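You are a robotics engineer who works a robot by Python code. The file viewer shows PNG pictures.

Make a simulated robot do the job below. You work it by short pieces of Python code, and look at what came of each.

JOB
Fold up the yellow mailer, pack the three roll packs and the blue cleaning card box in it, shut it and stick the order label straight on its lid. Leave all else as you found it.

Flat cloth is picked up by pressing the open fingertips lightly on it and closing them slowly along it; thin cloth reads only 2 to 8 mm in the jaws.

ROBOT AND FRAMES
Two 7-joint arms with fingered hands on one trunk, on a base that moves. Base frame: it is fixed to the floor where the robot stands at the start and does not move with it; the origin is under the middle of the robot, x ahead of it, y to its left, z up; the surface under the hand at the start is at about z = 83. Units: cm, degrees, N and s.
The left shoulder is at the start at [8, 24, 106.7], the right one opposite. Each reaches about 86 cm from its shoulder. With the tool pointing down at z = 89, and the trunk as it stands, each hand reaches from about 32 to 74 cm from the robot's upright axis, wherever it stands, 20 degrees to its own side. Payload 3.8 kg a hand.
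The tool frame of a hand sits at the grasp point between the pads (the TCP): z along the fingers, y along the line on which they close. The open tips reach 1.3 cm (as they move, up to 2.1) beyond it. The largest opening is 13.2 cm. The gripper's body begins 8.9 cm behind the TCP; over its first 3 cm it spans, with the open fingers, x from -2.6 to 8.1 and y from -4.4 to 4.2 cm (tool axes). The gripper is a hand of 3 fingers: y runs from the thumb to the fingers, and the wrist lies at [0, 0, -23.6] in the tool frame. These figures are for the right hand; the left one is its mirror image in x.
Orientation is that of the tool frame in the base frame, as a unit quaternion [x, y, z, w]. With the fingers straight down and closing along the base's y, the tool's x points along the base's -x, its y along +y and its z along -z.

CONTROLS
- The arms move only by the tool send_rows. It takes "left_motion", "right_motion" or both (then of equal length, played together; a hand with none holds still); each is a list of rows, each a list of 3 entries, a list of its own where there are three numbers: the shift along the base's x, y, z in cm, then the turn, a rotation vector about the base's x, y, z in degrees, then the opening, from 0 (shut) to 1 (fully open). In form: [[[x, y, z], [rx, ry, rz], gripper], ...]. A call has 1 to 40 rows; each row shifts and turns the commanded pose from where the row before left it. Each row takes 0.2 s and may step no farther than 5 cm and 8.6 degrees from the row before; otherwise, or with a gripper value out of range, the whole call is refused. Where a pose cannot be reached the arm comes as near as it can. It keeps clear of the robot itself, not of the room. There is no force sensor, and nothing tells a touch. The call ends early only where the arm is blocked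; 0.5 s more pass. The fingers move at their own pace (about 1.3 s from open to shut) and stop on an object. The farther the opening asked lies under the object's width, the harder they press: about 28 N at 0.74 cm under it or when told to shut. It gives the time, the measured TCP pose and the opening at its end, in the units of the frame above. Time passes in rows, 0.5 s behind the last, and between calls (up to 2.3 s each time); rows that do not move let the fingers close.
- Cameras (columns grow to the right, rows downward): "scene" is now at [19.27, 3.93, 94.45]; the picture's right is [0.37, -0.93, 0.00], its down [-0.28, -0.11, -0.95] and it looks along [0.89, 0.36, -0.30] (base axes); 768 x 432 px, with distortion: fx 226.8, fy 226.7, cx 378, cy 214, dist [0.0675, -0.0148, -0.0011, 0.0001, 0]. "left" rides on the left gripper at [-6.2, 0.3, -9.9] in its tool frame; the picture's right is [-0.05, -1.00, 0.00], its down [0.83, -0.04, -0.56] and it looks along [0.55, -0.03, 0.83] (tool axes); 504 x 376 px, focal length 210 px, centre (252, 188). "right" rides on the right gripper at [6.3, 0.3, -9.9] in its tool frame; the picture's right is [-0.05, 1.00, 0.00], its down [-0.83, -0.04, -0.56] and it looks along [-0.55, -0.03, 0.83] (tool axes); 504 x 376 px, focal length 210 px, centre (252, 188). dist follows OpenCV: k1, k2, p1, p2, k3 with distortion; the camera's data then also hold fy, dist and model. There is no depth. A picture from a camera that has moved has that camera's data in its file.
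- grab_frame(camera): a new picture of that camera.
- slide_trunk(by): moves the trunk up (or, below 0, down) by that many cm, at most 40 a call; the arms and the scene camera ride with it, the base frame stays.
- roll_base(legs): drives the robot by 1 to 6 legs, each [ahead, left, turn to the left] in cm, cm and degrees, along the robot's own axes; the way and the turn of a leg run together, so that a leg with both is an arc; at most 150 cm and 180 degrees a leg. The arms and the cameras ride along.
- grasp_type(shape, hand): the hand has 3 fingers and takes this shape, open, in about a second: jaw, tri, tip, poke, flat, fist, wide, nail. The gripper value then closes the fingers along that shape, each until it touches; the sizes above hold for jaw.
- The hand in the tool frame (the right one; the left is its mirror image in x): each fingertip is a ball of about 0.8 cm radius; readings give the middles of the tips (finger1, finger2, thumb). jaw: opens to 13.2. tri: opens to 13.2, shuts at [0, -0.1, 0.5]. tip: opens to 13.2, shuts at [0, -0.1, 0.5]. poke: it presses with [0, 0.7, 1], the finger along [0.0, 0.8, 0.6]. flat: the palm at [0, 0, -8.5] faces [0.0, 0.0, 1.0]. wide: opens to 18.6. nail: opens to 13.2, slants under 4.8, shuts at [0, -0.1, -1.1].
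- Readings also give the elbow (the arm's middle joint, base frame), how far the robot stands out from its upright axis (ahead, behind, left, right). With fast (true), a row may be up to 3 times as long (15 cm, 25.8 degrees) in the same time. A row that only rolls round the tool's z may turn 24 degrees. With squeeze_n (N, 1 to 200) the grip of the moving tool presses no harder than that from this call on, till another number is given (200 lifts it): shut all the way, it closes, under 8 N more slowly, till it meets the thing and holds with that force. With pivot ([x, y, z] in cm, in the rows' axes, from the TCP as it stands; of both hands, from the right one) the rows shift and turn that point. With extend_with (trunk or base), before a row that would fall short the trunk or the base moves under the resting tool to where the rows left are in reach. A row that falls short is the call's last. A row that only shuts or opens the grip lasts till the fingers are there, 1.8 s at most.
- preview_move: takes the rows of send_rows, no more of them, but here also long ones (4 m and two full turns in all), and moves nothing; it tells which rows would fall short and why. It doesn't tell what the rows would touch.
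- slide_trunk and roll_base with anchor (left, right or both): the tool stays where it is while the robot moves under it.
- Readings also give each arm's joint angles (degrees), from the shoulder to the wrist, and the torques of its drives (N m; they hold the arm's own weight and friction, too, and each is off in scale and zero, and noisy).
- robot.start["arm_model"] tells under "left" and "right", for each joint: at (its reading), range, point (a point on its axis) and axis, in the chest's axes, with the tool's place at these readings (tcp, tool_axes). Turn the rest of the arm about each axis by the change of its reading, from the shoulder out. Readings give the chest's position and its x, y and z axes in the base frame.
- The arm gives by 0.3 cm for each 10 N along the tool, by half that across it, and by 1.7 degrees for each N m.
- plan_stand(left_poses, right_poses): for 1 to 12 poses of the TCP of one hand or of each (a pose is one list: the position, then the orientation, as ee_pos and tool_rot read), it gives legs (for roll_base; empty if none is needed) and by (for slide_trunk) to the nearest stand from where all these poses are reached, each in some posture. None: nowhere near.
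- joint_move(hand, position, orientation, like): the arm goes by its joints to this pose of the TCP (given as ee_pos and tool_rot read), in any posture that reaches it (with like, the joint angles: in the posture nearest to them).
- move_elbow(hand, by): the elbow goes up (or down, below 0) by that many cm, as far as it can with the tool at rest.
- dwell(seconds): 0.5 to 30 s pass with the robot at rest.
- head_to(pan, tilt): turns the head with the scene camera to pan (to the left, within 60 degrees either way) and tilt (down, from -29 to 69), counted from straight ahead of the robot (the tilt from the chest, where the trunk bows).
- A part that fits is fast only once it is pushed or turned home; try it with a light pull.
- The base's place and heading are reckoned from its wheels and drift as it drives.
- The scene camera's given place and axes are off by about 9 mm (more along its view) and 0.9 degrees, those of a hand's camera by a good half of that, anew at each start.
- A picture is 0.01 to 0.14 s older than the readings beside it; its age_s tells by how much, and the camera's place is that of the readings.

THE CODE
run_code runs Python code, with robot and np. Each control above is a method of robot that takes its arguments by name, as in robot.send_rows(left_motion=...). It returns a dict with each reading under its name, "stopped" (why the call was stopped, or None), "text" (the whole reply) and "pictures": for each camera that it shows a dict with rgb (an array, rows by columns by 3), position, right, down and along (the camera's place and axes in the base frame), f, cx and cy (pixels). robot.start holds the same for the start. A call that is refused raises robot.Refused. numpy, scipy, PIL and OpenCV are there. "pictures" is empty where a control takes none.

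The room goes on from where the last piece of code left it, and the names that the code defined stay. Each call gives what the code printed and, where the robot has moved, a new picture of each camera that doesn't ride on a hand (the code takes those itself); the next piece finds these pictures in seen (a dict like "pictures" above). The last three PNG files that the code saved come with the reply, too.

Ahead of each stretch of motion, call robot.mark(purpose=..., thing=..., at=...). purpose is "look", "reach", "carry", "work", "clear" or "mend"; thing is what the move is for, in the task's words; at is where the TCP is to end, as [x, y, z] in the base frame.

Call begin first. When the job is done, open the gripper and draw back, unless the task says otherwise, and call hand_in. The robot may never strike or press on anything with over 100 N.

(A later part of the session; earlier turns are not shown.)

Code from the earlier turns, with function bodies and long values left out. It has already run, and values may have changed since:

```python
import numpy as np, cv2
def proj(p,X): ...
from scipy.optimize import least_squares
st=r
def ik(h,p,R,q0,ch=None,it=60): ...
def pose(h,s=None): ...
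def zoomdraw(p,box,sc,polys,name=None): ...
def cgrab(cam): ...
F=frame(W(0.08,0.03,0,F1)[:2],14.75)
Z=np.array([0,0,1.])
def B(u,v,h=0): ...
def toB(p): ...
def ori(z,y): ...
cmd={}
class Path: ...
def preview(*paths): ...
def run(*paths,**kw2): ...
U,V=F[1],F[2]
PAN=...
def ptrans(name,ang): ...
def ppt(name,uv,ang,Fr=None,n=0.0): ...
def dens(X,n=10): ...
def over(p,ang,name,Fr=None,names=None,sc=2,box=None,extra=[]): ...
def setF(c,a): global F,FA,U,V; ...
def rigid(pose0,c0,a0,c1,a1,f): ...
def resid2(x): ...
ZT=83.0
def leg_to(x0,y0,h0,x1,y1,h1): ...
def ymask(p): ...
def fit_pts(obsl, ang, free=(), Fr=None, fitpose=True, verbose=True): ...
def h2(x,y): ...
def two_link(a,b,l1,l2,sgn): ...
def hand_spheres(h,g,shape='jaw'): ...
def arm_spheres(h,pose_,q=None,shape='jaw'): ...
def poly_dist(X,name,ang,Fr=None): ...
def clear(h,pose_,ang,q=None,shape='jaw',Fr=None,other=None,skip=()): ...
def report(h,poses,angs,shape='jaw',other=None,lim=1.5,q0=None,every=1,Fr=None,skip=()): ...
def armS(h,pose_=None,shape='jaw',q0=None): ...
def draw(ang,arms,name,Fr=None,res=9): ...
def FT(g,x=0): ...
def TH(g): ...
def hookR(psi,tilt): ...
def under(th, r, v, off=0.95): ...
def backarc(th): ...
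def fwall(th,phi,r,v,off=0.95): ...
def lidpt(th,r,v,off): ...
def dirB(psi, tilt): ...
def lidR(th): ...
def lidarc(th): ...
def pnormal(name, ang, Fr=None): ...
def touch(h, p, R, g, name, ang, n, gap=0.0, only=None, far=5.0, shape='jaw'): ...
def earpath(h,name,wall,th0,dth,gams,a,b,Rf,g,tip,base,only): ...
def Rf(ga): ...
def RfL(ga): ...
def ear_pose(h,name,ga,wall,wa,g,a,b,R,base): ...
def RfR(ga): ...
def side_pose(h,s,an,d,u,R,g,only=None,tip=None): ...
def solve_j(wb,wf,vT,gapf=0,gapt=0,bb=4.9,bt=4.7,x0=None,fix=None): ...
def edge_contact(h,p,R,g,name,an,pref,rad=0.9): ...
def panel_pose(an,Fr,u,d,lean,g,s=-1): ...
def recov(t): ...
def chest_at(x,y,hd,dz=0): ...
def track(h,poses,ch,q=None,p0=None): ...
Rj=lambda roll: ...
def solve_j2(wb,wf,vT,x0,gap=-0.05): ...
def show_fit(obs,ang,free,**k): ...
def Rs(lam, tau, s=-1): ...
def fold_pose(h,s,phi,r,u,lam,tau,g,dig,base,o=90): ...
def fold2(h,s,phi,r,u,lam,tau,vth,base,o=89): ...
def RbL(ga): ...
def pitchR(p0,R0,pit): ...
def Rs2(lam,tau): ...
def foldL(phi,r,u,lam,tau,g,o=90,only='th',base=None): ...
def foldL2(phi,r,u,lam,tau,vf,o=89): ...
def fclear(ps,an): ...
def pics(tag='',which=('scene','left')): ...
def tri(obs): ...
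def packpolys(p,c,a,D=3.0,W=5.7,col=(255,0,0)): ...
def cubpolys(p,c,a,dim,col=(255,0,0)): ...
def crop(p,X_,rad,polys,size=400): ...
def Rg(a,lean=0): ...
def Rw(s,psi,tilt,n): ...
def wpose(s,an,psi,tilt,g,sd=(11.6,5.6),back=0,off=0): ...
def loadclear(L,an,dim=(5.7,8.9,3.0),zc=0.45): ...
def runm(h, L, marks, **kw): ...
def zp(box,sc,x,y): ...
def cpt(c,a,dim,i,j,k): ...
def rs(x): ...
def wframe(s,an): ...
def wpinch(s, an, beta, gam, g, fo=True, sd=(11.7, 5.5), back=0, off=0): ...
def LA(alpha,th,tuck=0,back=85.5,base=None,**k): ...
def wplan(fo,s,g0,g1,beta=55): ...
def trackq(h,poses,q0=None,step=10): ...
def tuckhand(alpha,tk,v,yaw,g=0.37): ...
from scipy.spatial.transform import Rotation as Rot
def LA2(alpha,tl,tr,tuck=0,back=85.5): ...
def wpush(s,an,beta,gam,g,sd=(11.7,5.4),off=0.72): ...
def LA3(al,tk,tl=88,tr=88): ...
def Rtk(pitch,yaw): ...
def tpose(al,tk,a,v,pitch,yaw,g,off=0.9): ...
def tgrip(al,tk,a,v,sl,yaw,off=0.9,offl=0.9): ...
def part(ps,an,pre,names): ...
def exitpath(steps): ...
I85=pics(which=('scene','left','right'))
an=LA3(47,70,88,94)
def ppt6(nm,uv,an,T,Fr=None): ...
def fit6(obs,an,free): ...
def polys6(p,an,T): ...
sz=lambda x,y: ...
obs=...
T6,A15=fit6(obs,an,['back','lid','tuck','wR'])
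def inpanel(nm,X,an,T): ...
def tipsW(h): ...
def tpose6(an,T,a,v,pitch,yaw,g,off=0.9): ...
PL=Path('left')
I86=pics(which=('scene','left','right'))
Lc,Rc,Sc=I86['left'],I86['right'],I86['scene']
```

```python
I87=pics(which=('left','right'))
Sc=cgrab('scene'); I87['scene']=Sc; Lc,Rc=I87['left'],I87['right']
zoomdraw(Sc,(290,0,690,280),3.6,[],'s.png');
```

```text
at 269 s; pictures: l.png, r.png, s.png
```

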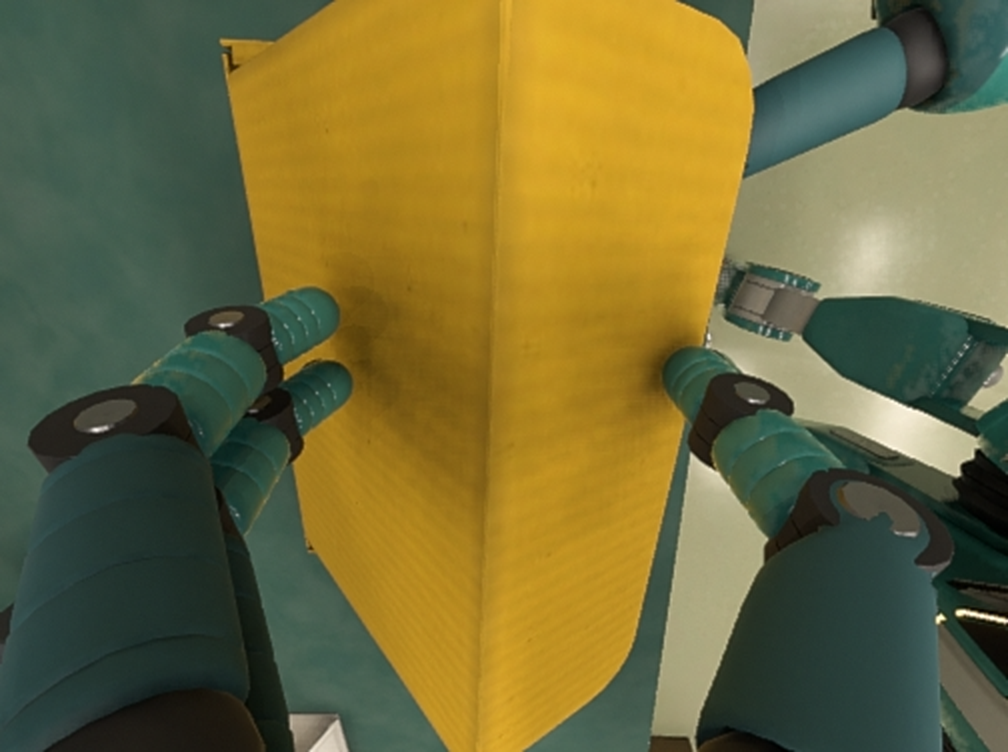

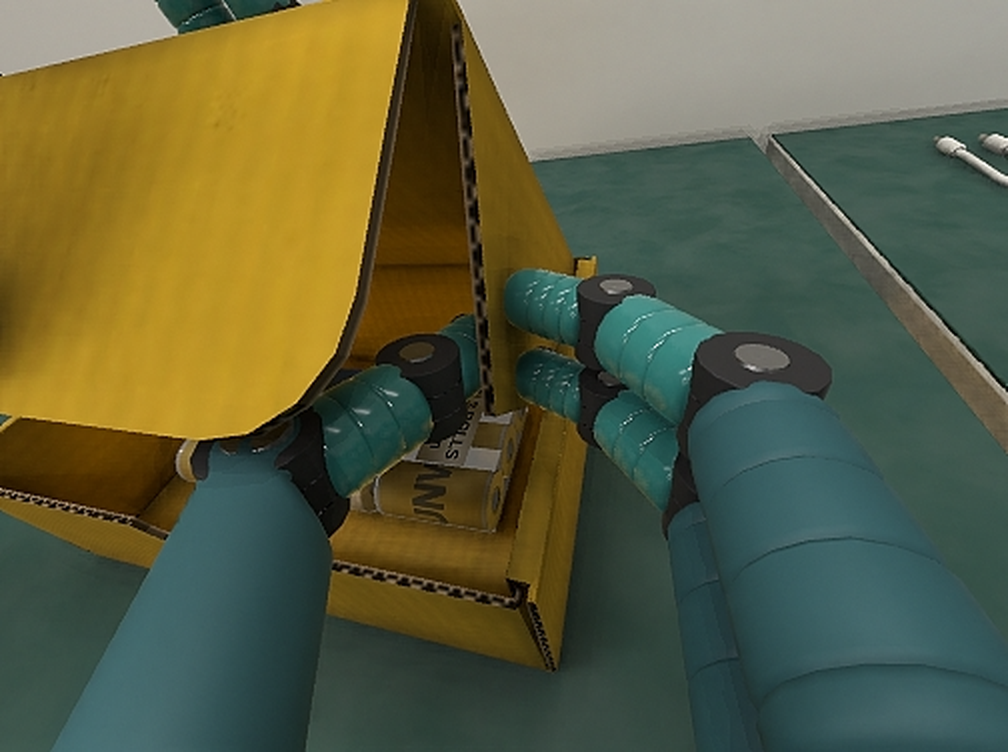

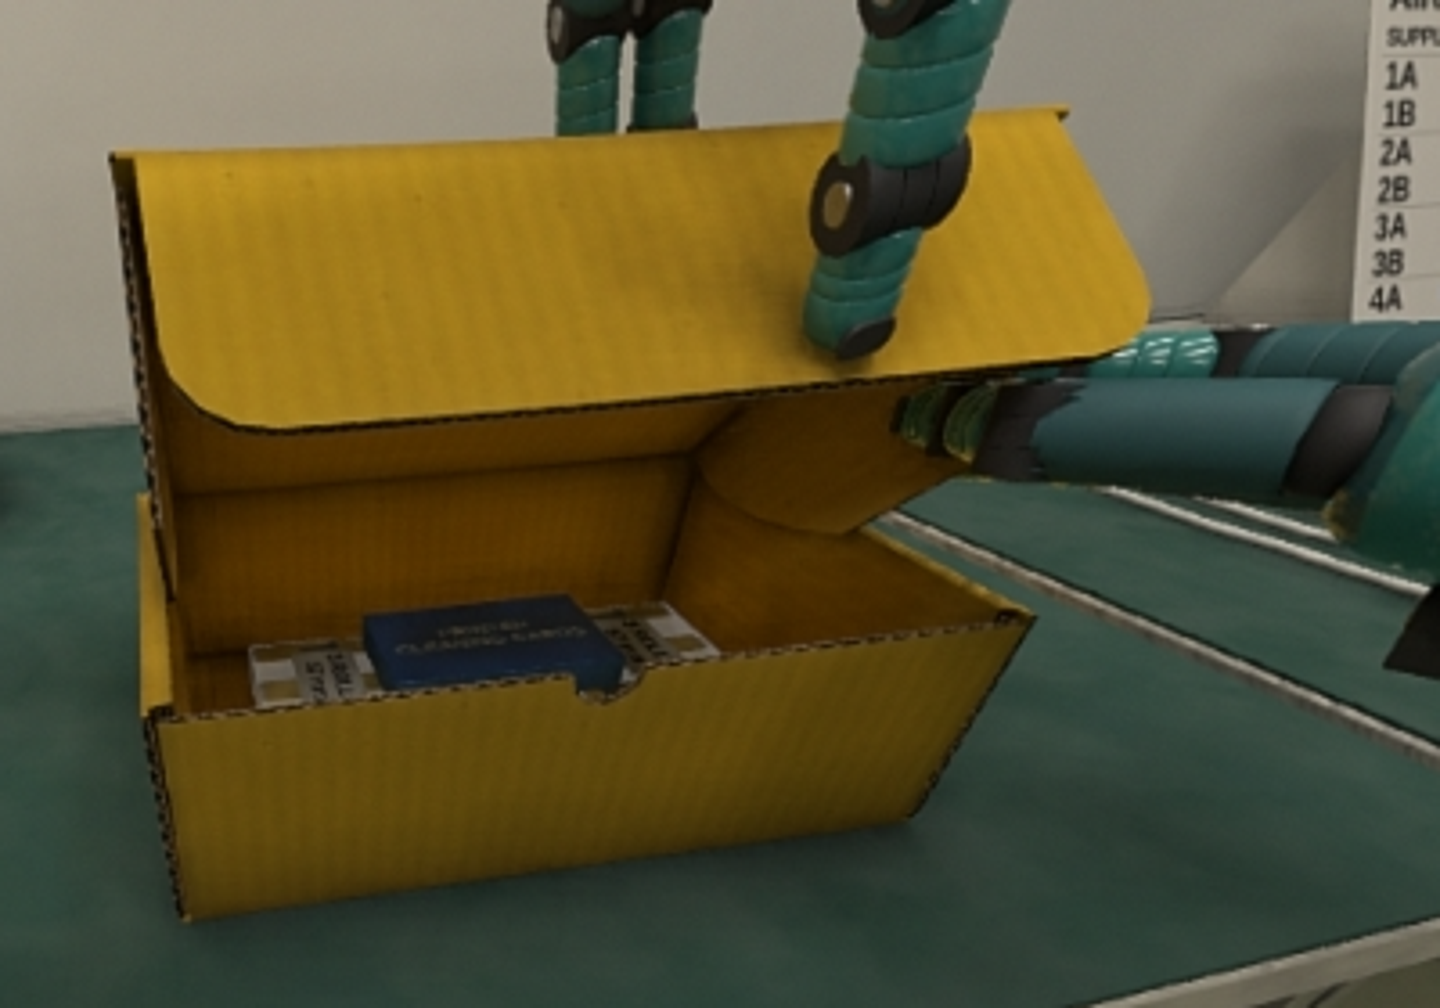

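```python
sz=lambda x,y: zp((290,0),3.6,x,y)
obs=[(Lc,'oR',(8.53,-21.28),h2(221,41)),(Lc,'oL',(8.53,21.28),h2(308,552)),(Lc,'tuck',(40.46,-9.84),h2(752,95)),(Lc,'tuck',(40.46,9.84),h2(636,640)),
 (Sc,'lid',(32.88,12),sz(112,154)),(Sc,'lid',(32.88,-12),sz(1068,108)),(Sc,'base',(-8.45,13.1),sz(183,920)),(Sc,'base',(-8.45,-13.1),sz(910,820)),(Sc,'oL',(-8.53,21.28),sz(143,714)),(Sc,'oR',(-8.53,-21.28),sz(1034,616)),(Sc,'oL',(8.53,21.28),sz(138,495)),(Sc,'tuck',(40.46,9.84),sz(250,430)),(Sc,'tuck',(40.46,-9.84),sz(1105,355)),(Sc,'lid',(16.52,-12),sz(697,456)),
 (Rc,'oR',(-8.53,-21.28),h2(528,586)),(Rc,'oR',(8.53,-21.28),h2(596,258)),(Rc,'base',(-8.45,-13.1),h2(555,670)),(Rc,'wR',(32.23,-12),h2(458,26)),(Rc,'wR',(29.82,-19.28),h2(490,412)),(Rc,'tuck',(40.46,-9.84),h2(235,436))]
T6,A16=fit6(obs,A15,['back','lid','tuck','wR'])
print('base corners',[toB(x).round(1).tolist() for x in ppt6('base',[(-8.33,13.1),(-8.33,-13.1),(8.33,13.1),(8.33,-13.1)],A16,T6)])
print('L thumb on tuck',inpanel('tuck',tipsW('left')[2],A16,T6)-[32.88,0,0],'L fingers on lid',[inpanel('lid',x,A16,T6)-[16.52,0,0] for x in tipsW('left')[:2]])
zoomdraw(Sc,(290,0,690,280),3.6,polys6(Sc,A16,T6),'s.png');
```

```text
T [ 0.38  0.32  0.04 -0.36  0.96  0.86] {'back': np.float64(90.6), 'lid': np.float64(45.0), 'tuck': np.float64(78.4), 'wR': np.float64(89.0)} alpha 44.4 res [-0.3  3.8  0.3 -0.5 -0.2 17.7 -2.3  4.7 -0.5  0.5 -0.3  1.  -0.8 -0.1
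  0.2 -0.1  0.  -0.3 -0.1 -1.1  0.5  0.2  0.2  0.4  3.7  0.4 -0.9 -1.2
  1.9  2.  -0.5 -0.  -0.1 -0.7  3.6 -6.5 -0.1  1.8  0.   0.1]
base corners [[-8.1, 13.3, 0.3], [-7.7, -12.9, 0.5], [8.5, 13.5, 0.0], [8.9, -12.7, 0.2]]
L thumb on tuck [ 6.9  -3.21 -1.22] L fingers on lid [array([11.05, -4.66, -1.88]), array([10.63, -2.39, -1.61])]
at 269 s; pictures: s.png
```

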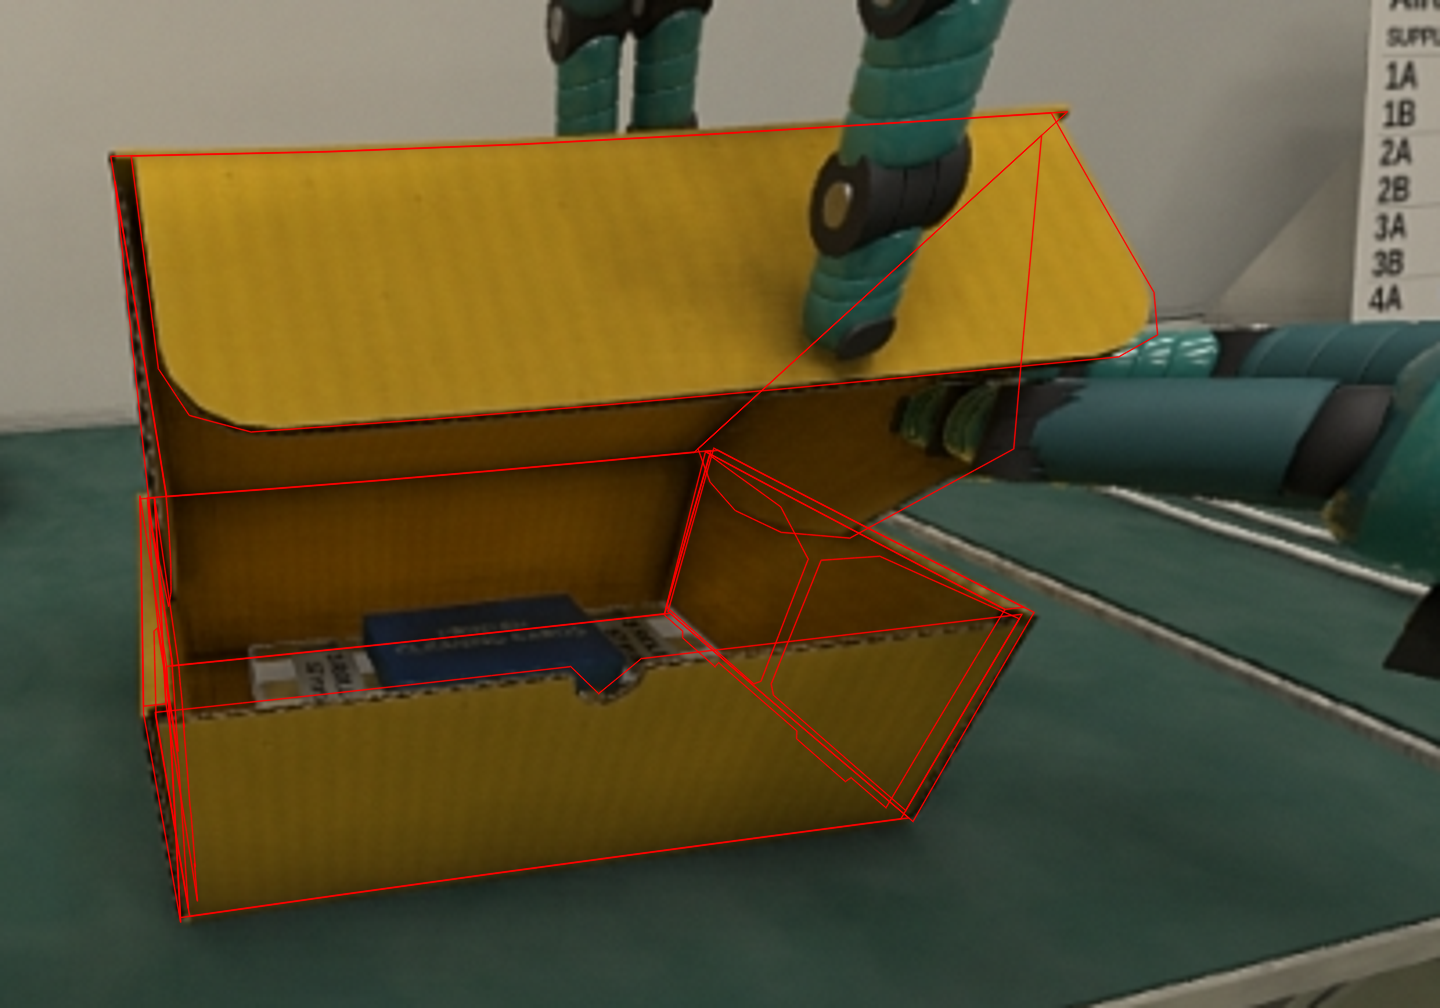

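```python
c_new=B(0.38,0.32,0)[:2]; setF(c_new,2.45+0.9); BK=89.5; VT=-3.2
TD=np.array([0,-0.85,-0.17])
def tp(al,tk,a,pitch,yaw,g,off=1.2,td=1.0):
    an=LA3(al,tk); X=ppt('tuck',(32.881+a,VT),an)[0]-off*pnormal('tuck',an); R=Rtk(pitch,yaw)
    return (X-R@(TH(g)+td*TD),R,g),an
Z6=np.zeros(6)
def fing(ps,an): return [inpanel('lid',ps[0]+ps[1]@FT(ps[2],x),an,Z6)[[0,2]]-[16.52,0] for x in (-1.2,1.2)]
ps,an_=tp(45.3,78,6.9,88,-12,.69); print('check now',toB(ps[0]).round(2),toB(cmd['left'][0]).round(2),toB(pose('left')[0]).round(2),fing(ps,an_))
PL=Path('left'); ANS=[]
for tk,a,pt,yw,g in ((79.5,6.3,85,-11,.63),(82,5.7,82,-10,.57),(84.5,5.1,79,-9,.52)):
    ps,an_=tp(45.3,tk,a,pt,yw,g); PL.L.append(ps); ANS.append(an_); print(toB(ps[0]).round(2),fing(ps,an_))
report('left',PL.L,ANS,lim=3,other=armS('right'),skip=('tuck','lid'))
print([clear('right',(pose('right')[0],pose('right')[1],0.0),LA3(45.3,t))['tuck'] for t in (78,82,85,88)])
```

```text
check now [-3.32 -3.14 17.81] [-3.32 -3.3  17.5 ] [-3.32 -3.2  17.67] [array([11.09, -2.09]), array([10.72, -1.75])]
[-3.18 -3.15 18.27] [array([11.76, -2.39]), array([11.41, -2.1 ])]
[-3.02 -3.15 18.62] [array([12.32, -2.59]), array([11.98, -2.35])]
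[-2.83 -3.16 18.99] [array([12.8 , -2.85]), array([12.48, -2.65])]
0 [-3.2 -3.1 18.3] q [104, 24, -72, 79, -89, 81, -94]  {}
1 [-3.  -3.2 18.6] q [105, 24, -73, 80, -91, 81, -92]  {}
2 [-2.8 -3.2 19. ] q [106, 24, -74, 81, -93, 81, -91]  {}
[(0.61, 'thp'), (0.3, 'thp'), (-0.03, 'thp'), (-0.29, 'thp')]
at 269 s; pictures: none, as the robot has not moved
```

```python
PL=Path('left'); ANS=[]
for tk,a,pt,yw,g in ((79,6.3,87,-11,.63),(80,5.7,86,-10,.57),(81,5.1,85,-9,.51)):
    ps,an_=tp(45.3,tk,a,pt,yw,g); PL.L.append((ps[0]-0.2*Z,ps[1],g)); ANS.append(an_); print(toB(ps[0]).round(2),fing(PL.L[-1],an_))
robot.mark(purpose='work',thing='tuck flap of the mailer lid',at=PL.L[-1][0].tolist())
r=run(PL)
I88=pics(which=('scene','left','right')); Sc,Lc,Rc=I88['scene'],I88['left'],I88['right']
an=LA3(45.3,81)
print('L thumb on tuck',inpanel('tuck',tipsW('left')[2],an,Z6)-[32.88,0,0])
over(Sc,an,'s.png',box=(290,0,690,280),sc=3.6); over(Lc,an,'l.png'); over(Rc,an,'r.png');
```

```text
[-3.18 -3.15 18.12] [array([11.38, -2.03]), array([11.04, -1.72])]
[-3.05 -3.15 18.43] [array([11.81, -2.09]), array([11.5 , -1.81])]
[-2.93 -3.16 18.75] [array([12.25, -2.13]), array([11.96, -1.89])]
t 269.8 rows 3 stopped: None
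  left box [-3.04 -3.13 18.65] meas-cmd [-0.12  0.02  0.1 ] drot [0.1 0.6 0.1] w 7.41 tips [[-1.2, 4.25, 0.59], [1.13, 4.26, 0.52], [-0.07, -4.73, 0.36]] q [104.8, 22.3, -72.6, 75.5, -87.4, 83.2, -95.2]
  right box [ -4.13 -12.02  13.13] meas-cmd [-0.03  0.03  0.07] drot [-0.3  0.1 -0.1] w 0.02 tips [[1.16, 0.8, 0.52], [-1.21, 0.94, 0.46], [-0.02, -0.74, 0.39]] q [8.0, 47.9, -17.4, 129.7, 9.0, -29.7, 131.8]
L thumb on tuck [ 4.98 -3.27 -1.  ]
at 270 s; pictures: scene, s.png, l.png, r.png
```

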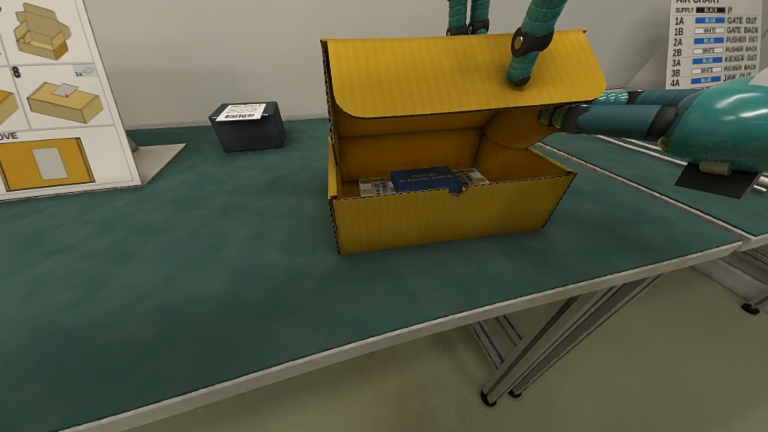

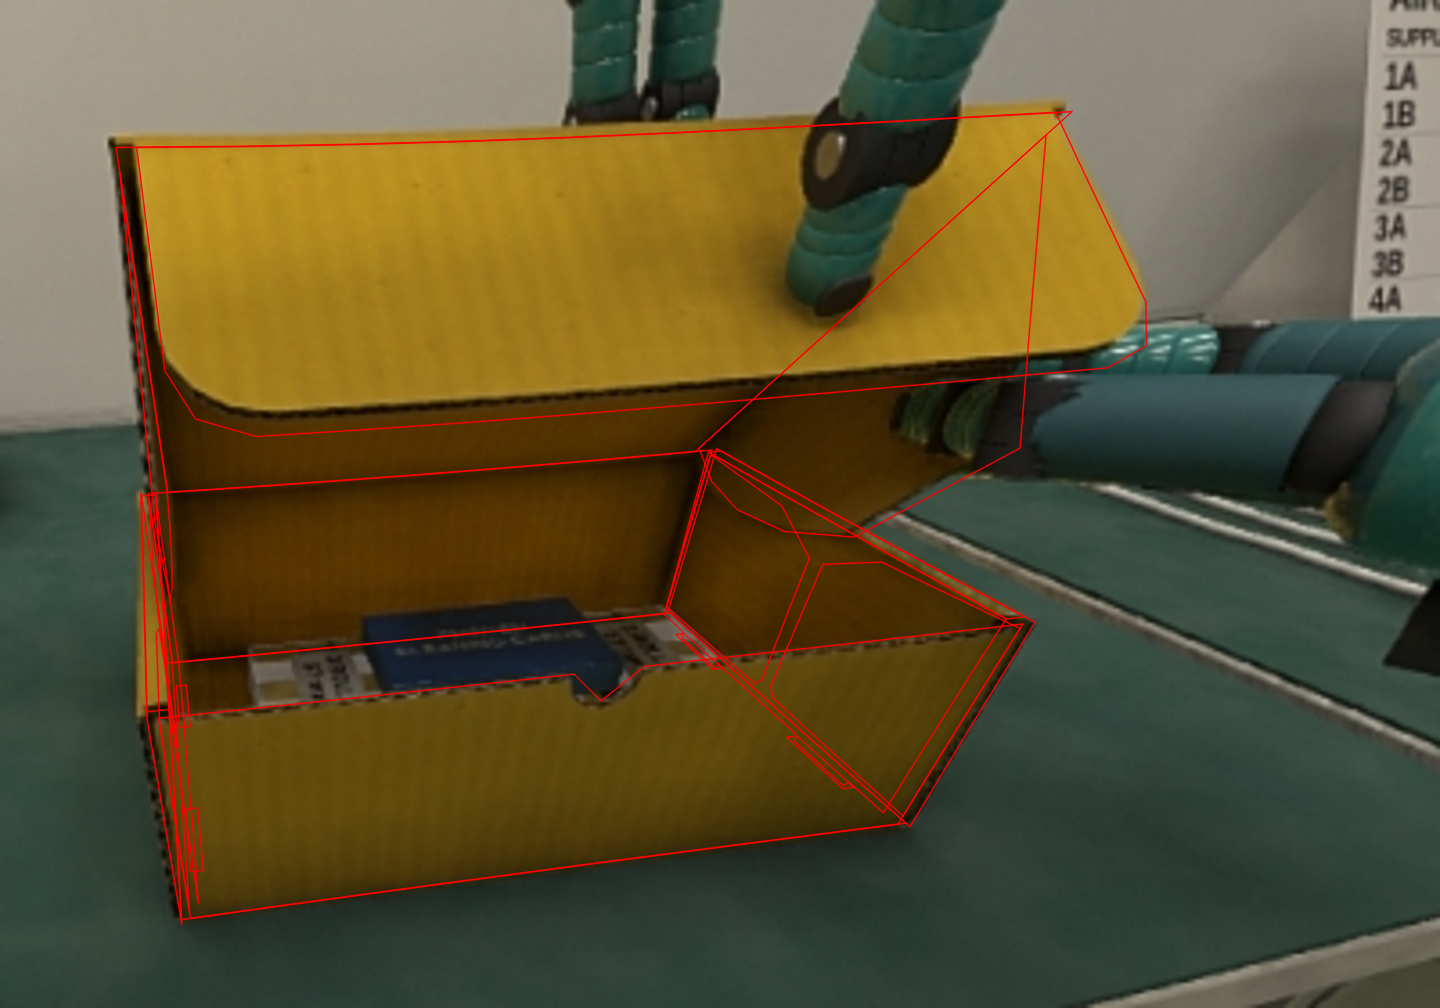

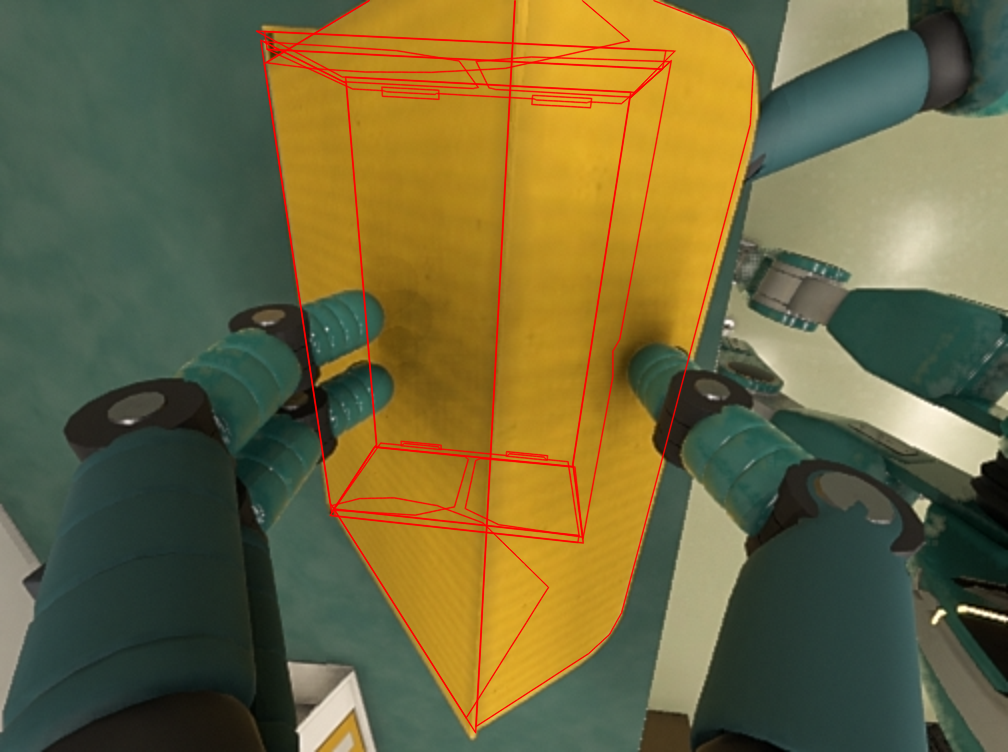

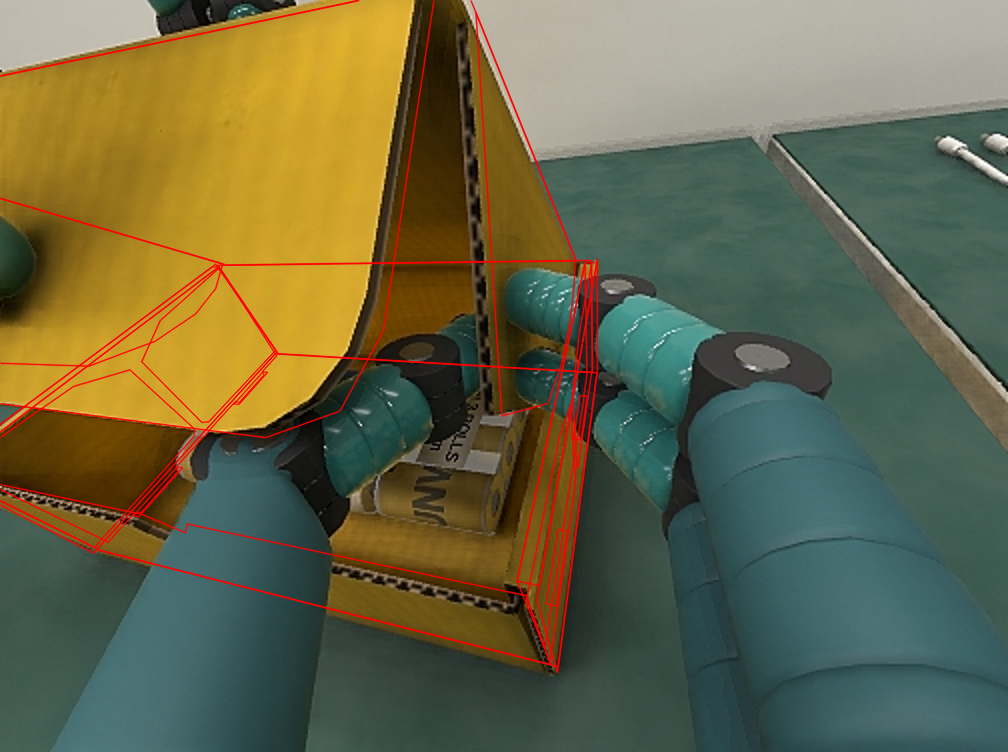

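```python
p0,R0,_=cmd['right']
Rpk=ori(dirB(60,62),np.cross(dirB(60,62),Z)/np.linalg.norm(np.cross(dirB(60,62),Z)))
print(Rpk[:,1].round(2),R0[:,1].round(2))
PR=Path('right').to(g=0.16,n=1).to(p0-1.5*R0[:,2]-0.5*Z+0.2*V,n=1).to(p0-3.6*R0[:,2]-0.9*Z+0.2*V,n=1)
PR.curve([p0-5.5*R0[:,2]-1.2*Z-2*V,B(-10,-19,13),B(-9,-21.5,14)],Rpk,0.1,n=7)
an=LA3(45.8,79,88,88)
report('right',PR.L,an,lim=1.5,other=armS('left'))
preview(PR)
```

```text
[ 0.89 -0.45  0.  ] [ 0.3  -0.95 -0.1 ]
0 [ -4.1 -12.   13.1] q [8, 48, -17, 129, 9, -29, 132]  {'tuck': (0.63, 'thp'), 'wR': (0.45, 'f2d')}
1 [ -5.5 -12.2  12.8] q [5, 48, -16, 131, 8, -28, 132]  {'tuck': (1.18, 'thm'), 'wR': (0.61, 'f2d')}
2 [ -7.5 -12.8  12.8] q [1, 49, -14, 133, 8, -27, 132]  {'wR': (1.2, 'thd')}
3 [ -8.2 -13.9  12.8] q [1, 62, -15, 131, 16, -18, 133]  {'wR': (1.43, 'thd')}
4 [ -8.7 -15.1  12.8] q [3, 74, -18, 128, 23, -8, 133]  {}
5 [ -9.1 -16.4  12.9] q [10, 86, -28, 124, 27, 4, 134]  {}
6 [ -9.4 -17.7  13.1] q [26, 95, -46, 119, 23, 15, 141]  {}
7 [ -9.5 -19.   13.3] q [41, 97, -61, 114, 10, 25, 153]  {}
8 [ -9.3 -20.3  13.6] q [50, 97, -67, 107, -1, 35, 163]  {}
9 [ -9.  -21.5  14. ] q [57, 94, -71, 100, -9, 45, 169]  {}
10 rows: every row is in reach
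right fingertips at the last pose, as now bent (base frame): [[29.6, -22.1, 97.9], [29.2, -23.1, 95.8], [28.0, -22.0, 96.9]]
at 270 s; pictures: scene
```

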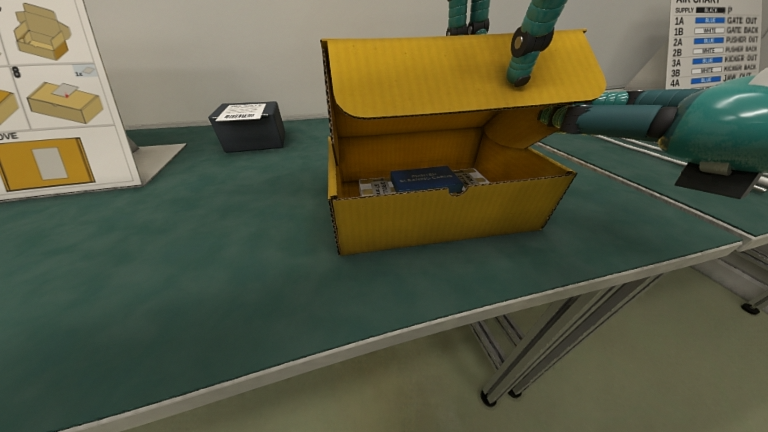

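```python
def Rside(psi,tilt):
    z=dirB(psi,tilt); y=np.cross(z,Z); return ori(z,y/np.linalg.norm(y))
PR=Path('right').to(g=0.16,n=1).to(p0-1.5*R0[:,2]-0.5*Z+0.2*V,n=1).to(p0-3.6*R0[:,2]-0.9*Z+0.2*V,n=1)
PR.curve([p0-5.2*R0[:,2]-1.2*Z-1.5*V,B(-9.6,-17,12.8)],Rside(24,66),0.14,n=3)
PR.curve([B(-9.6,-19.5,13.2),B(-9,-21.5,14.5)],Rside(45,50),0.1,n=4)
report('right',PR.L,an,lim=1.5,other=armS('left'))
preview(PR)
```

```text
0 [ -4.1 -12.   13.1] q [8, 48, -17, 129, 9, -29, 132]  {'tuck': (0.63, 'thp'), 'wR': (0.45, 'f2d')}
1 [ -5.5 -12.2  12.8] q [5, 48, -16, 131, 8, -28, 132]  {'tuck': (1.18, 'thm'), 'wR': (0.61, 'f2d')}
2 [ -7.5 -12.8  12.8] q [1, 49, -14, 133, 8, -27, 132]  {'wR': (1.2, 'thd')}
3 [ -8.4 -14.1  12.8] q [1, 60, -14, 134, 15, -26, 133]  {'wR': (1.49, 'thd')}
4 [ -9.1 -15.5  12.8] q [2, 71, -14, 134, 22, -23, 133]  {}
5 [ -9.6 -17.   12.8] q [4, 82, -17, 132, 30, -18, 133]  {}
6 [ -9.6 -18.2  13.1] q [15, 95, -30, 129, 40, -8, 129]  {}
7 [ -9.5 -19.4  13.4] q [86, 102, -107, 126, 39, 4, 133]  {}
8 [ -9.3 -20.5  13.9] q [121, 98, -144, 119, 14, 13, 159]  {}
9 [ -9.  -21.5  14.5] q [122, 96, -144, 113, 2, 22, 169] IKERR 0.7 {}
10 rows: every row is in reach
right fingertips at the last pose, as now bent (base frame): [[29.9, -22.3, 98.2], [28.9, -23.5, 96.4], [28.2, -21.9, 97.4]]
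at 270 s; pictures: scene
```

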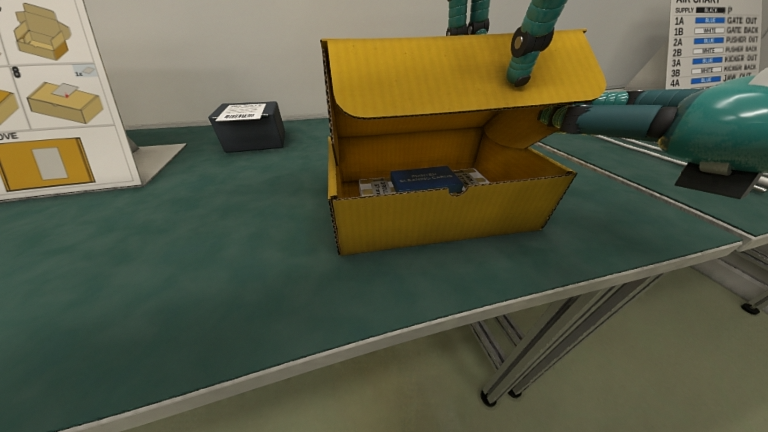

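```python
def qtrack(h,L,q0=None):
    q=np.array(q0 if q0 is not None else st[h+'_joint angles']); out=[]
    for ps in L: q,e=ik(h,ps[0],ps[1],q); out.append(np.r_[q,e])
    return np.array(out)
for psi,tilt,end in ((15,50,(-4,-20,17)),(20,42,(-3,-20,18)),(10,55,(-5,-19,17)),(25,35,(-3,-20,18))):
    PR=Path('right').to(g=0.16,n=1).to(p0-1.5*R0[:,2]-0.5*Z+0.2*V,n=1).to(p0-3.6*R0[:,2]-0.9*Z+0.2*V,n=1)
    PR.curve([p0-5.2*R0[:,2]-1.2*Z-2*V,B(-9,-19,13),B(*end)],Rside(psi,tilt),0.08,n=7)
    Q=qtrack('right',PR.L); print(psi,tilt,end,Q[3:,5].round(0),Q[-1].round(0),min(min(v[0] for k,v in clear('right',ps,an).items()) for ps in PR.L[3:]))
```

```text
15 50 (-4, -20, 17) [-30. -31. -33. -34. -36. -40. -45.] [ 35.  85. -27. 126.  60. -45. 124.   0.] 1.14
20 42 (-3, -20, 18) [-30. -31. -32. -32. -35. -43. -52.] [ 49.  85. -35. 119.  76. -52. 111.   0.] 1.21
10 55 (-5, -19, 17) [-30. -33. -35. -38. -42. -46. -51.] [ 26.  78. -18. 132.  45. -51. 134.   0.] 1.09
25 35 (-3, -20, 18) [-30. -31. -30. -31. -37. -48. -60.] [ 56.  82. -39. 114.  85. -60. 101.   0.] 1.23
at 270 s; pictures: none, as the robot has not moved
```

```python
PR=Path('right').to(g=0.16,n=1).to(p0-1.5*R0[:,2]-0.5*Z+0.2*V,n=1).to(p0-3.6*R0[:,2]-0.9*Z+0.2*V,n=1)
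PR.curve([p0-5.2*R0[:,2]-1.2*Z-2*V,B(-9,-19.5,13),B(-4,-20.5,17.5)],Rside(20,44),0.08,n=7)
report('right',PR.L,an,lim=1.5,other=armS('left'),every=3)
robot.mark(purpose='clear',thing='right wing of the mailer lid',at=PR.L[-1][0].tolist())
r=run(PR)
I89=pics(which=('scene','left','right')); Sc,Lc,Rc=I89['scene'],I89['left'],I89['right']
print('L thumb on tuck',inpanel('tuck',tipsW('left')[2],an,Z6)-[32.88,0,0])
over(Sc,an,'s.png',box=(290,0,690,280),sc=3.6); over(Lc,an,'l.png'); over(Rc,an,'r.png');
```

```text
0 [ -4.1 -12.   13.1] q [8, 48, -17, 129, 9, -29, 132]  {'tuck': (0.63, 'thp'), 'wR': (0.45, 'f2d')}
3 [ -8.2 -14.3  12.8] q [1, 58, -13, 135, 14, -29, 134]  {'wR': (1.18, 'thd')}
6 [ -7.4 -18.7  14.4] q [14, 84, -18, 132, 41, -31, 134]  {}
9 [ -4.  -20.5  17.5] q [44, 88, -34, 121, 75, -47, 111]  {}
t 273.9 rows 10 stopped: None
  left box [-3.07 -3.18 18.71] meas-cmd [-0.14 -0.03  0.16] drot [0.1 0.4 0.1] w 6.63 tips [[-1.29, 4.11, 0.54], [1.11, 4.07, 0.5], [0.01, -4.19, 0.42]] q [104.7, 22.2, -72.7, 75.3, -87.5, 83.1, -95.3]
  right box [ -4.18 -20.48  17.61] meas-cmd [-0.18  0.02  0.11] drot [0.2 0.  0.1] w 1.01 tips [[1.19, 1.47, 0.47], [-1.15, 1.46, 0.58], [-0.05, -1.42, 0.41]] q [42.6, 87.1, -32.1, 121.4, 75.7, -47.5, 110.7]
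L thumb on tuck [ 4.71 -3.24 -0.48]
at 274 s; pictures: scene, s.png, l.png, r.png
```

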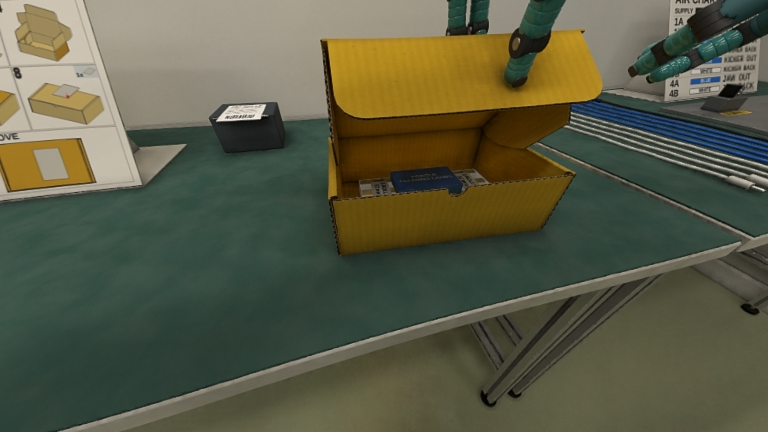

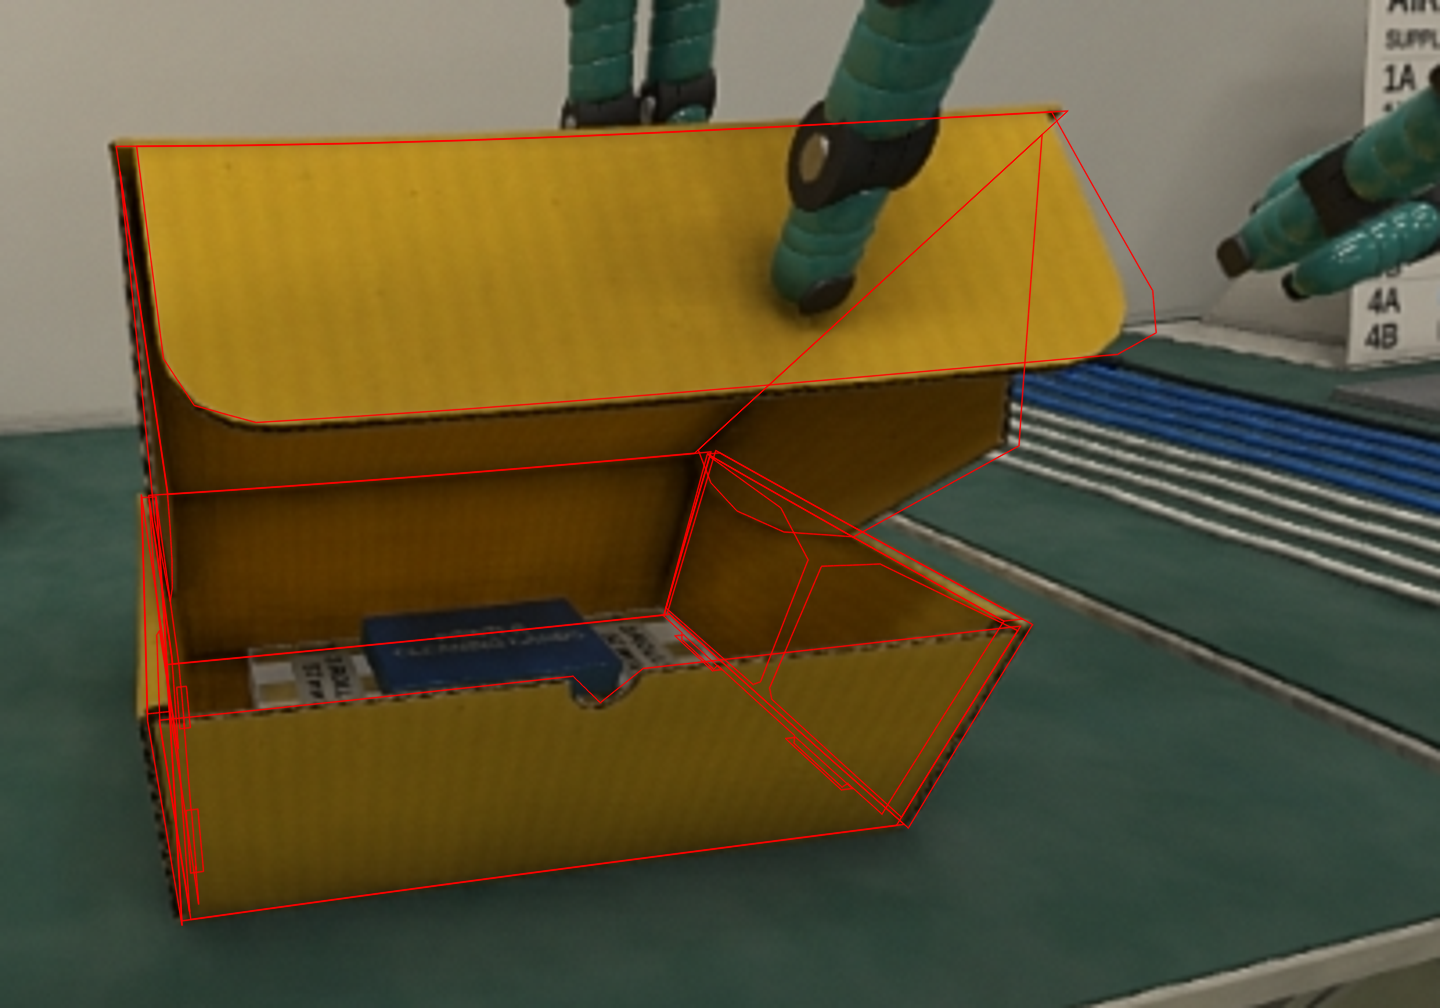

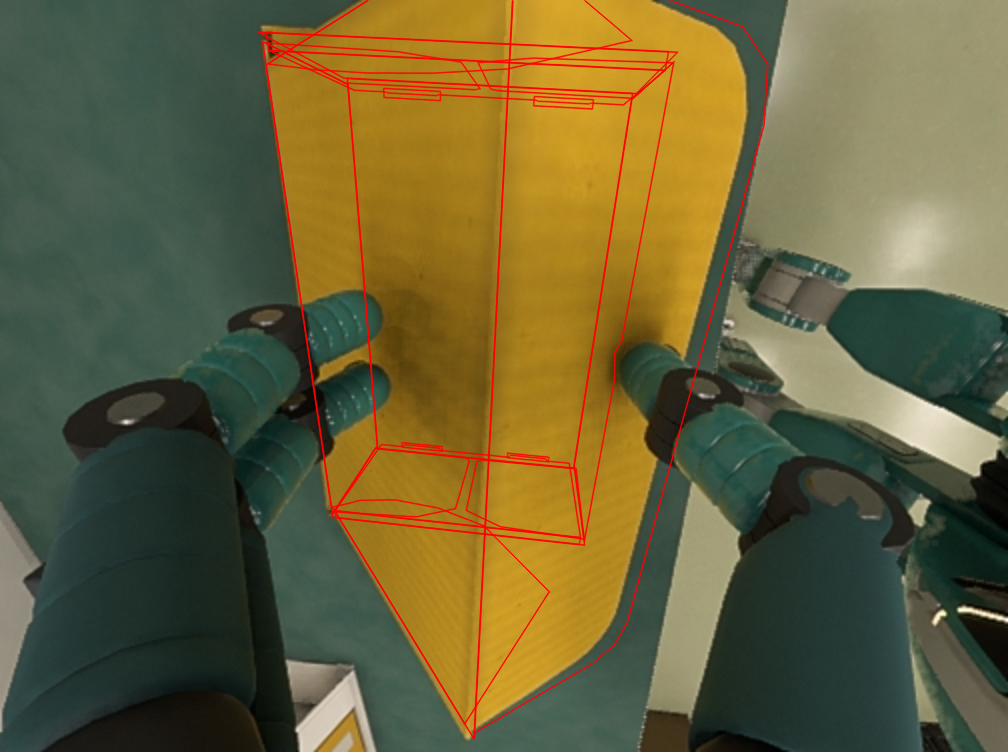

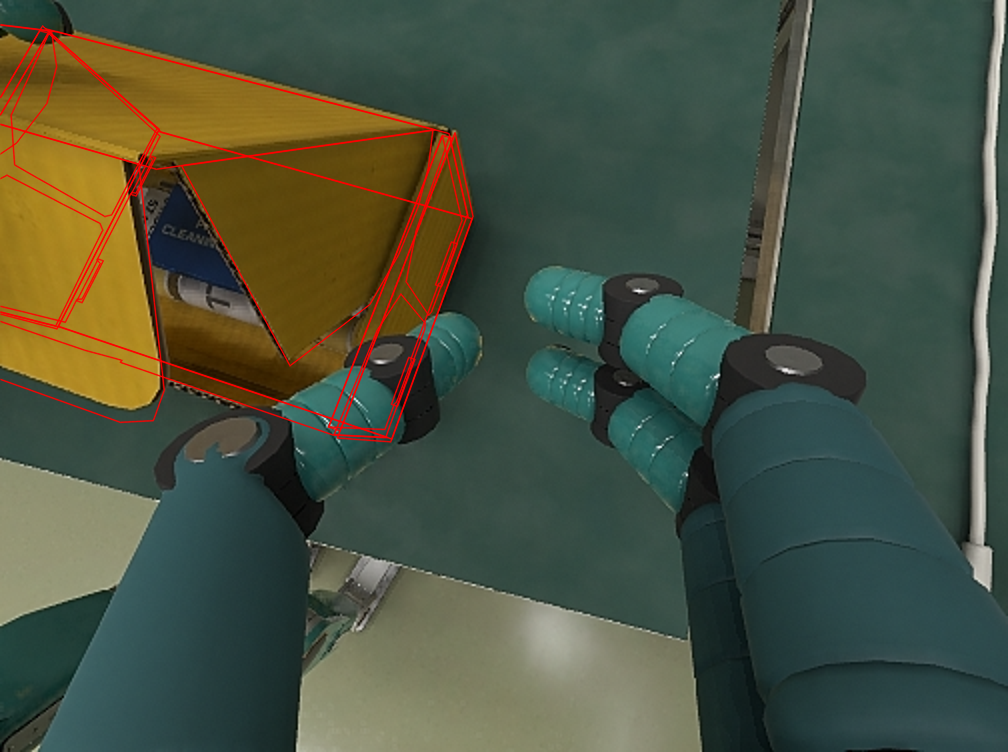

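```python
an=LA3(46.1,82); print('thumb',inpanel('tuck',tipsW('left')[2],an,Z6)-[32.88,0,0], [inpanel('lid',x,an,Z6)-[16.52,0,0] for x in tipsW('left')[:2]])
PL=Path('left'); ANS=[]
for al,tk,a,offl,yw in ((46,89,4.8,1.7,-8),(45.8,96,4.75,1.45,-7),(45.5,103,4.7,1.2,-6),(45,109,4.7,1.05,-5),(43,111,4.7,0.95,-5)):
    ps,an_,pt=tgrip(al,tk,a,VT,12.0,yw,off=0.92,offl=offl); PL.L.append((ps[0]-0.1*Z,ps[1],ps[2])); ANS.append(an_); print(toB(ps[0]).round(2),round(ps[2],3),round(pt,1))
print(cmd['left'][2])
report('left',PL.L,ANS,lim=3,other=armS('right'),skip=('tuck','lid'))
robot.mark(purpose='work',thing='tuck flap of the mailer lid',at=PL.L[-1][0].tolist())
PL.wait(1)
r=run(PL)
I90=pics(which=('scene','left','right')); Sc,Lc,Rc=I90['scene'],I90['left'],I90['right']; an=ANS[-1]
print('L thumb on tuck',inpanel('tuck',tipsW('left')[2],an,Z6)-[32.88,0,0])
over(Sc,an,'s.png',box=(290,0,690,280),sc=3.6); over(Lc,an,'l.png'); over(Rc,an,'r.png');
```

```text
thumb [ 4.77 -3.24 -0.69] [array([12.52, -4.53, -1.85]), array([12.29, -2.16, -1.61])]
[-2.94 -3.14 18.34] 0.509 85.6
[-2.89 -3.15 17.99] 0.469 83.1
[-2.83 -3.15 17.65] 0.425 80.6
[-2.79 -3.16 17.33] 0.392 77.6
[-3.07 -3.16 16.85] 0.377 75.0
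0.51
0 [-2.9 -3.1 18.2] q [105, 21, -73, 74, -87, 84, -96]  {}
1 [-2.9 -3.1 17.9] q [105, 21, -74, 76, -89, 83, -94]  {}
2 [-2.8 -3.2 17.5] q [106, 21, -76, 77, -91, 83, -92]  {}
3 [-2.8 -3.2 17.2] q [107, 20, -77, 79, -94, 83, -90]  {}
4 [-3.1 -3.2 16.7] q [107, 21, -78, 82, -96, 82, -87]  {}
t 275.5 rows 6 stopped: None
  left box [-3.29 -3.24 16.93] meas-cmd [-0.22 -0.08  0.18] drot [-0.1  0.4 -0.2] w 5.79 tips [[-1.21, 3.7, 0.55], [1.19, 3.68, 0.52], [0.06, -3.8, 0.4]] q [106.8, 20.6, -78.1, 81.4, -96.0, 82.2, -87.1]
  right box [ -4.21 -20.46  17.61] meas-cmd [-0.21  0.04  0.11] drot [ 0.3 -0.1  0. ] w 1.12 tips [[1.19, 1.47, 0.47], [-1.18, 1.34, 0.59], [-0.05, -1.42, 0.41]] q [42.4, 87.1, -32.0, 121.6, 75.6, -47.4, 110.8]
L thumb on tuck [ 4.93 -3.2  -1.57]
at 278 s; pictures: scene, s.png, l.png, r.png
```

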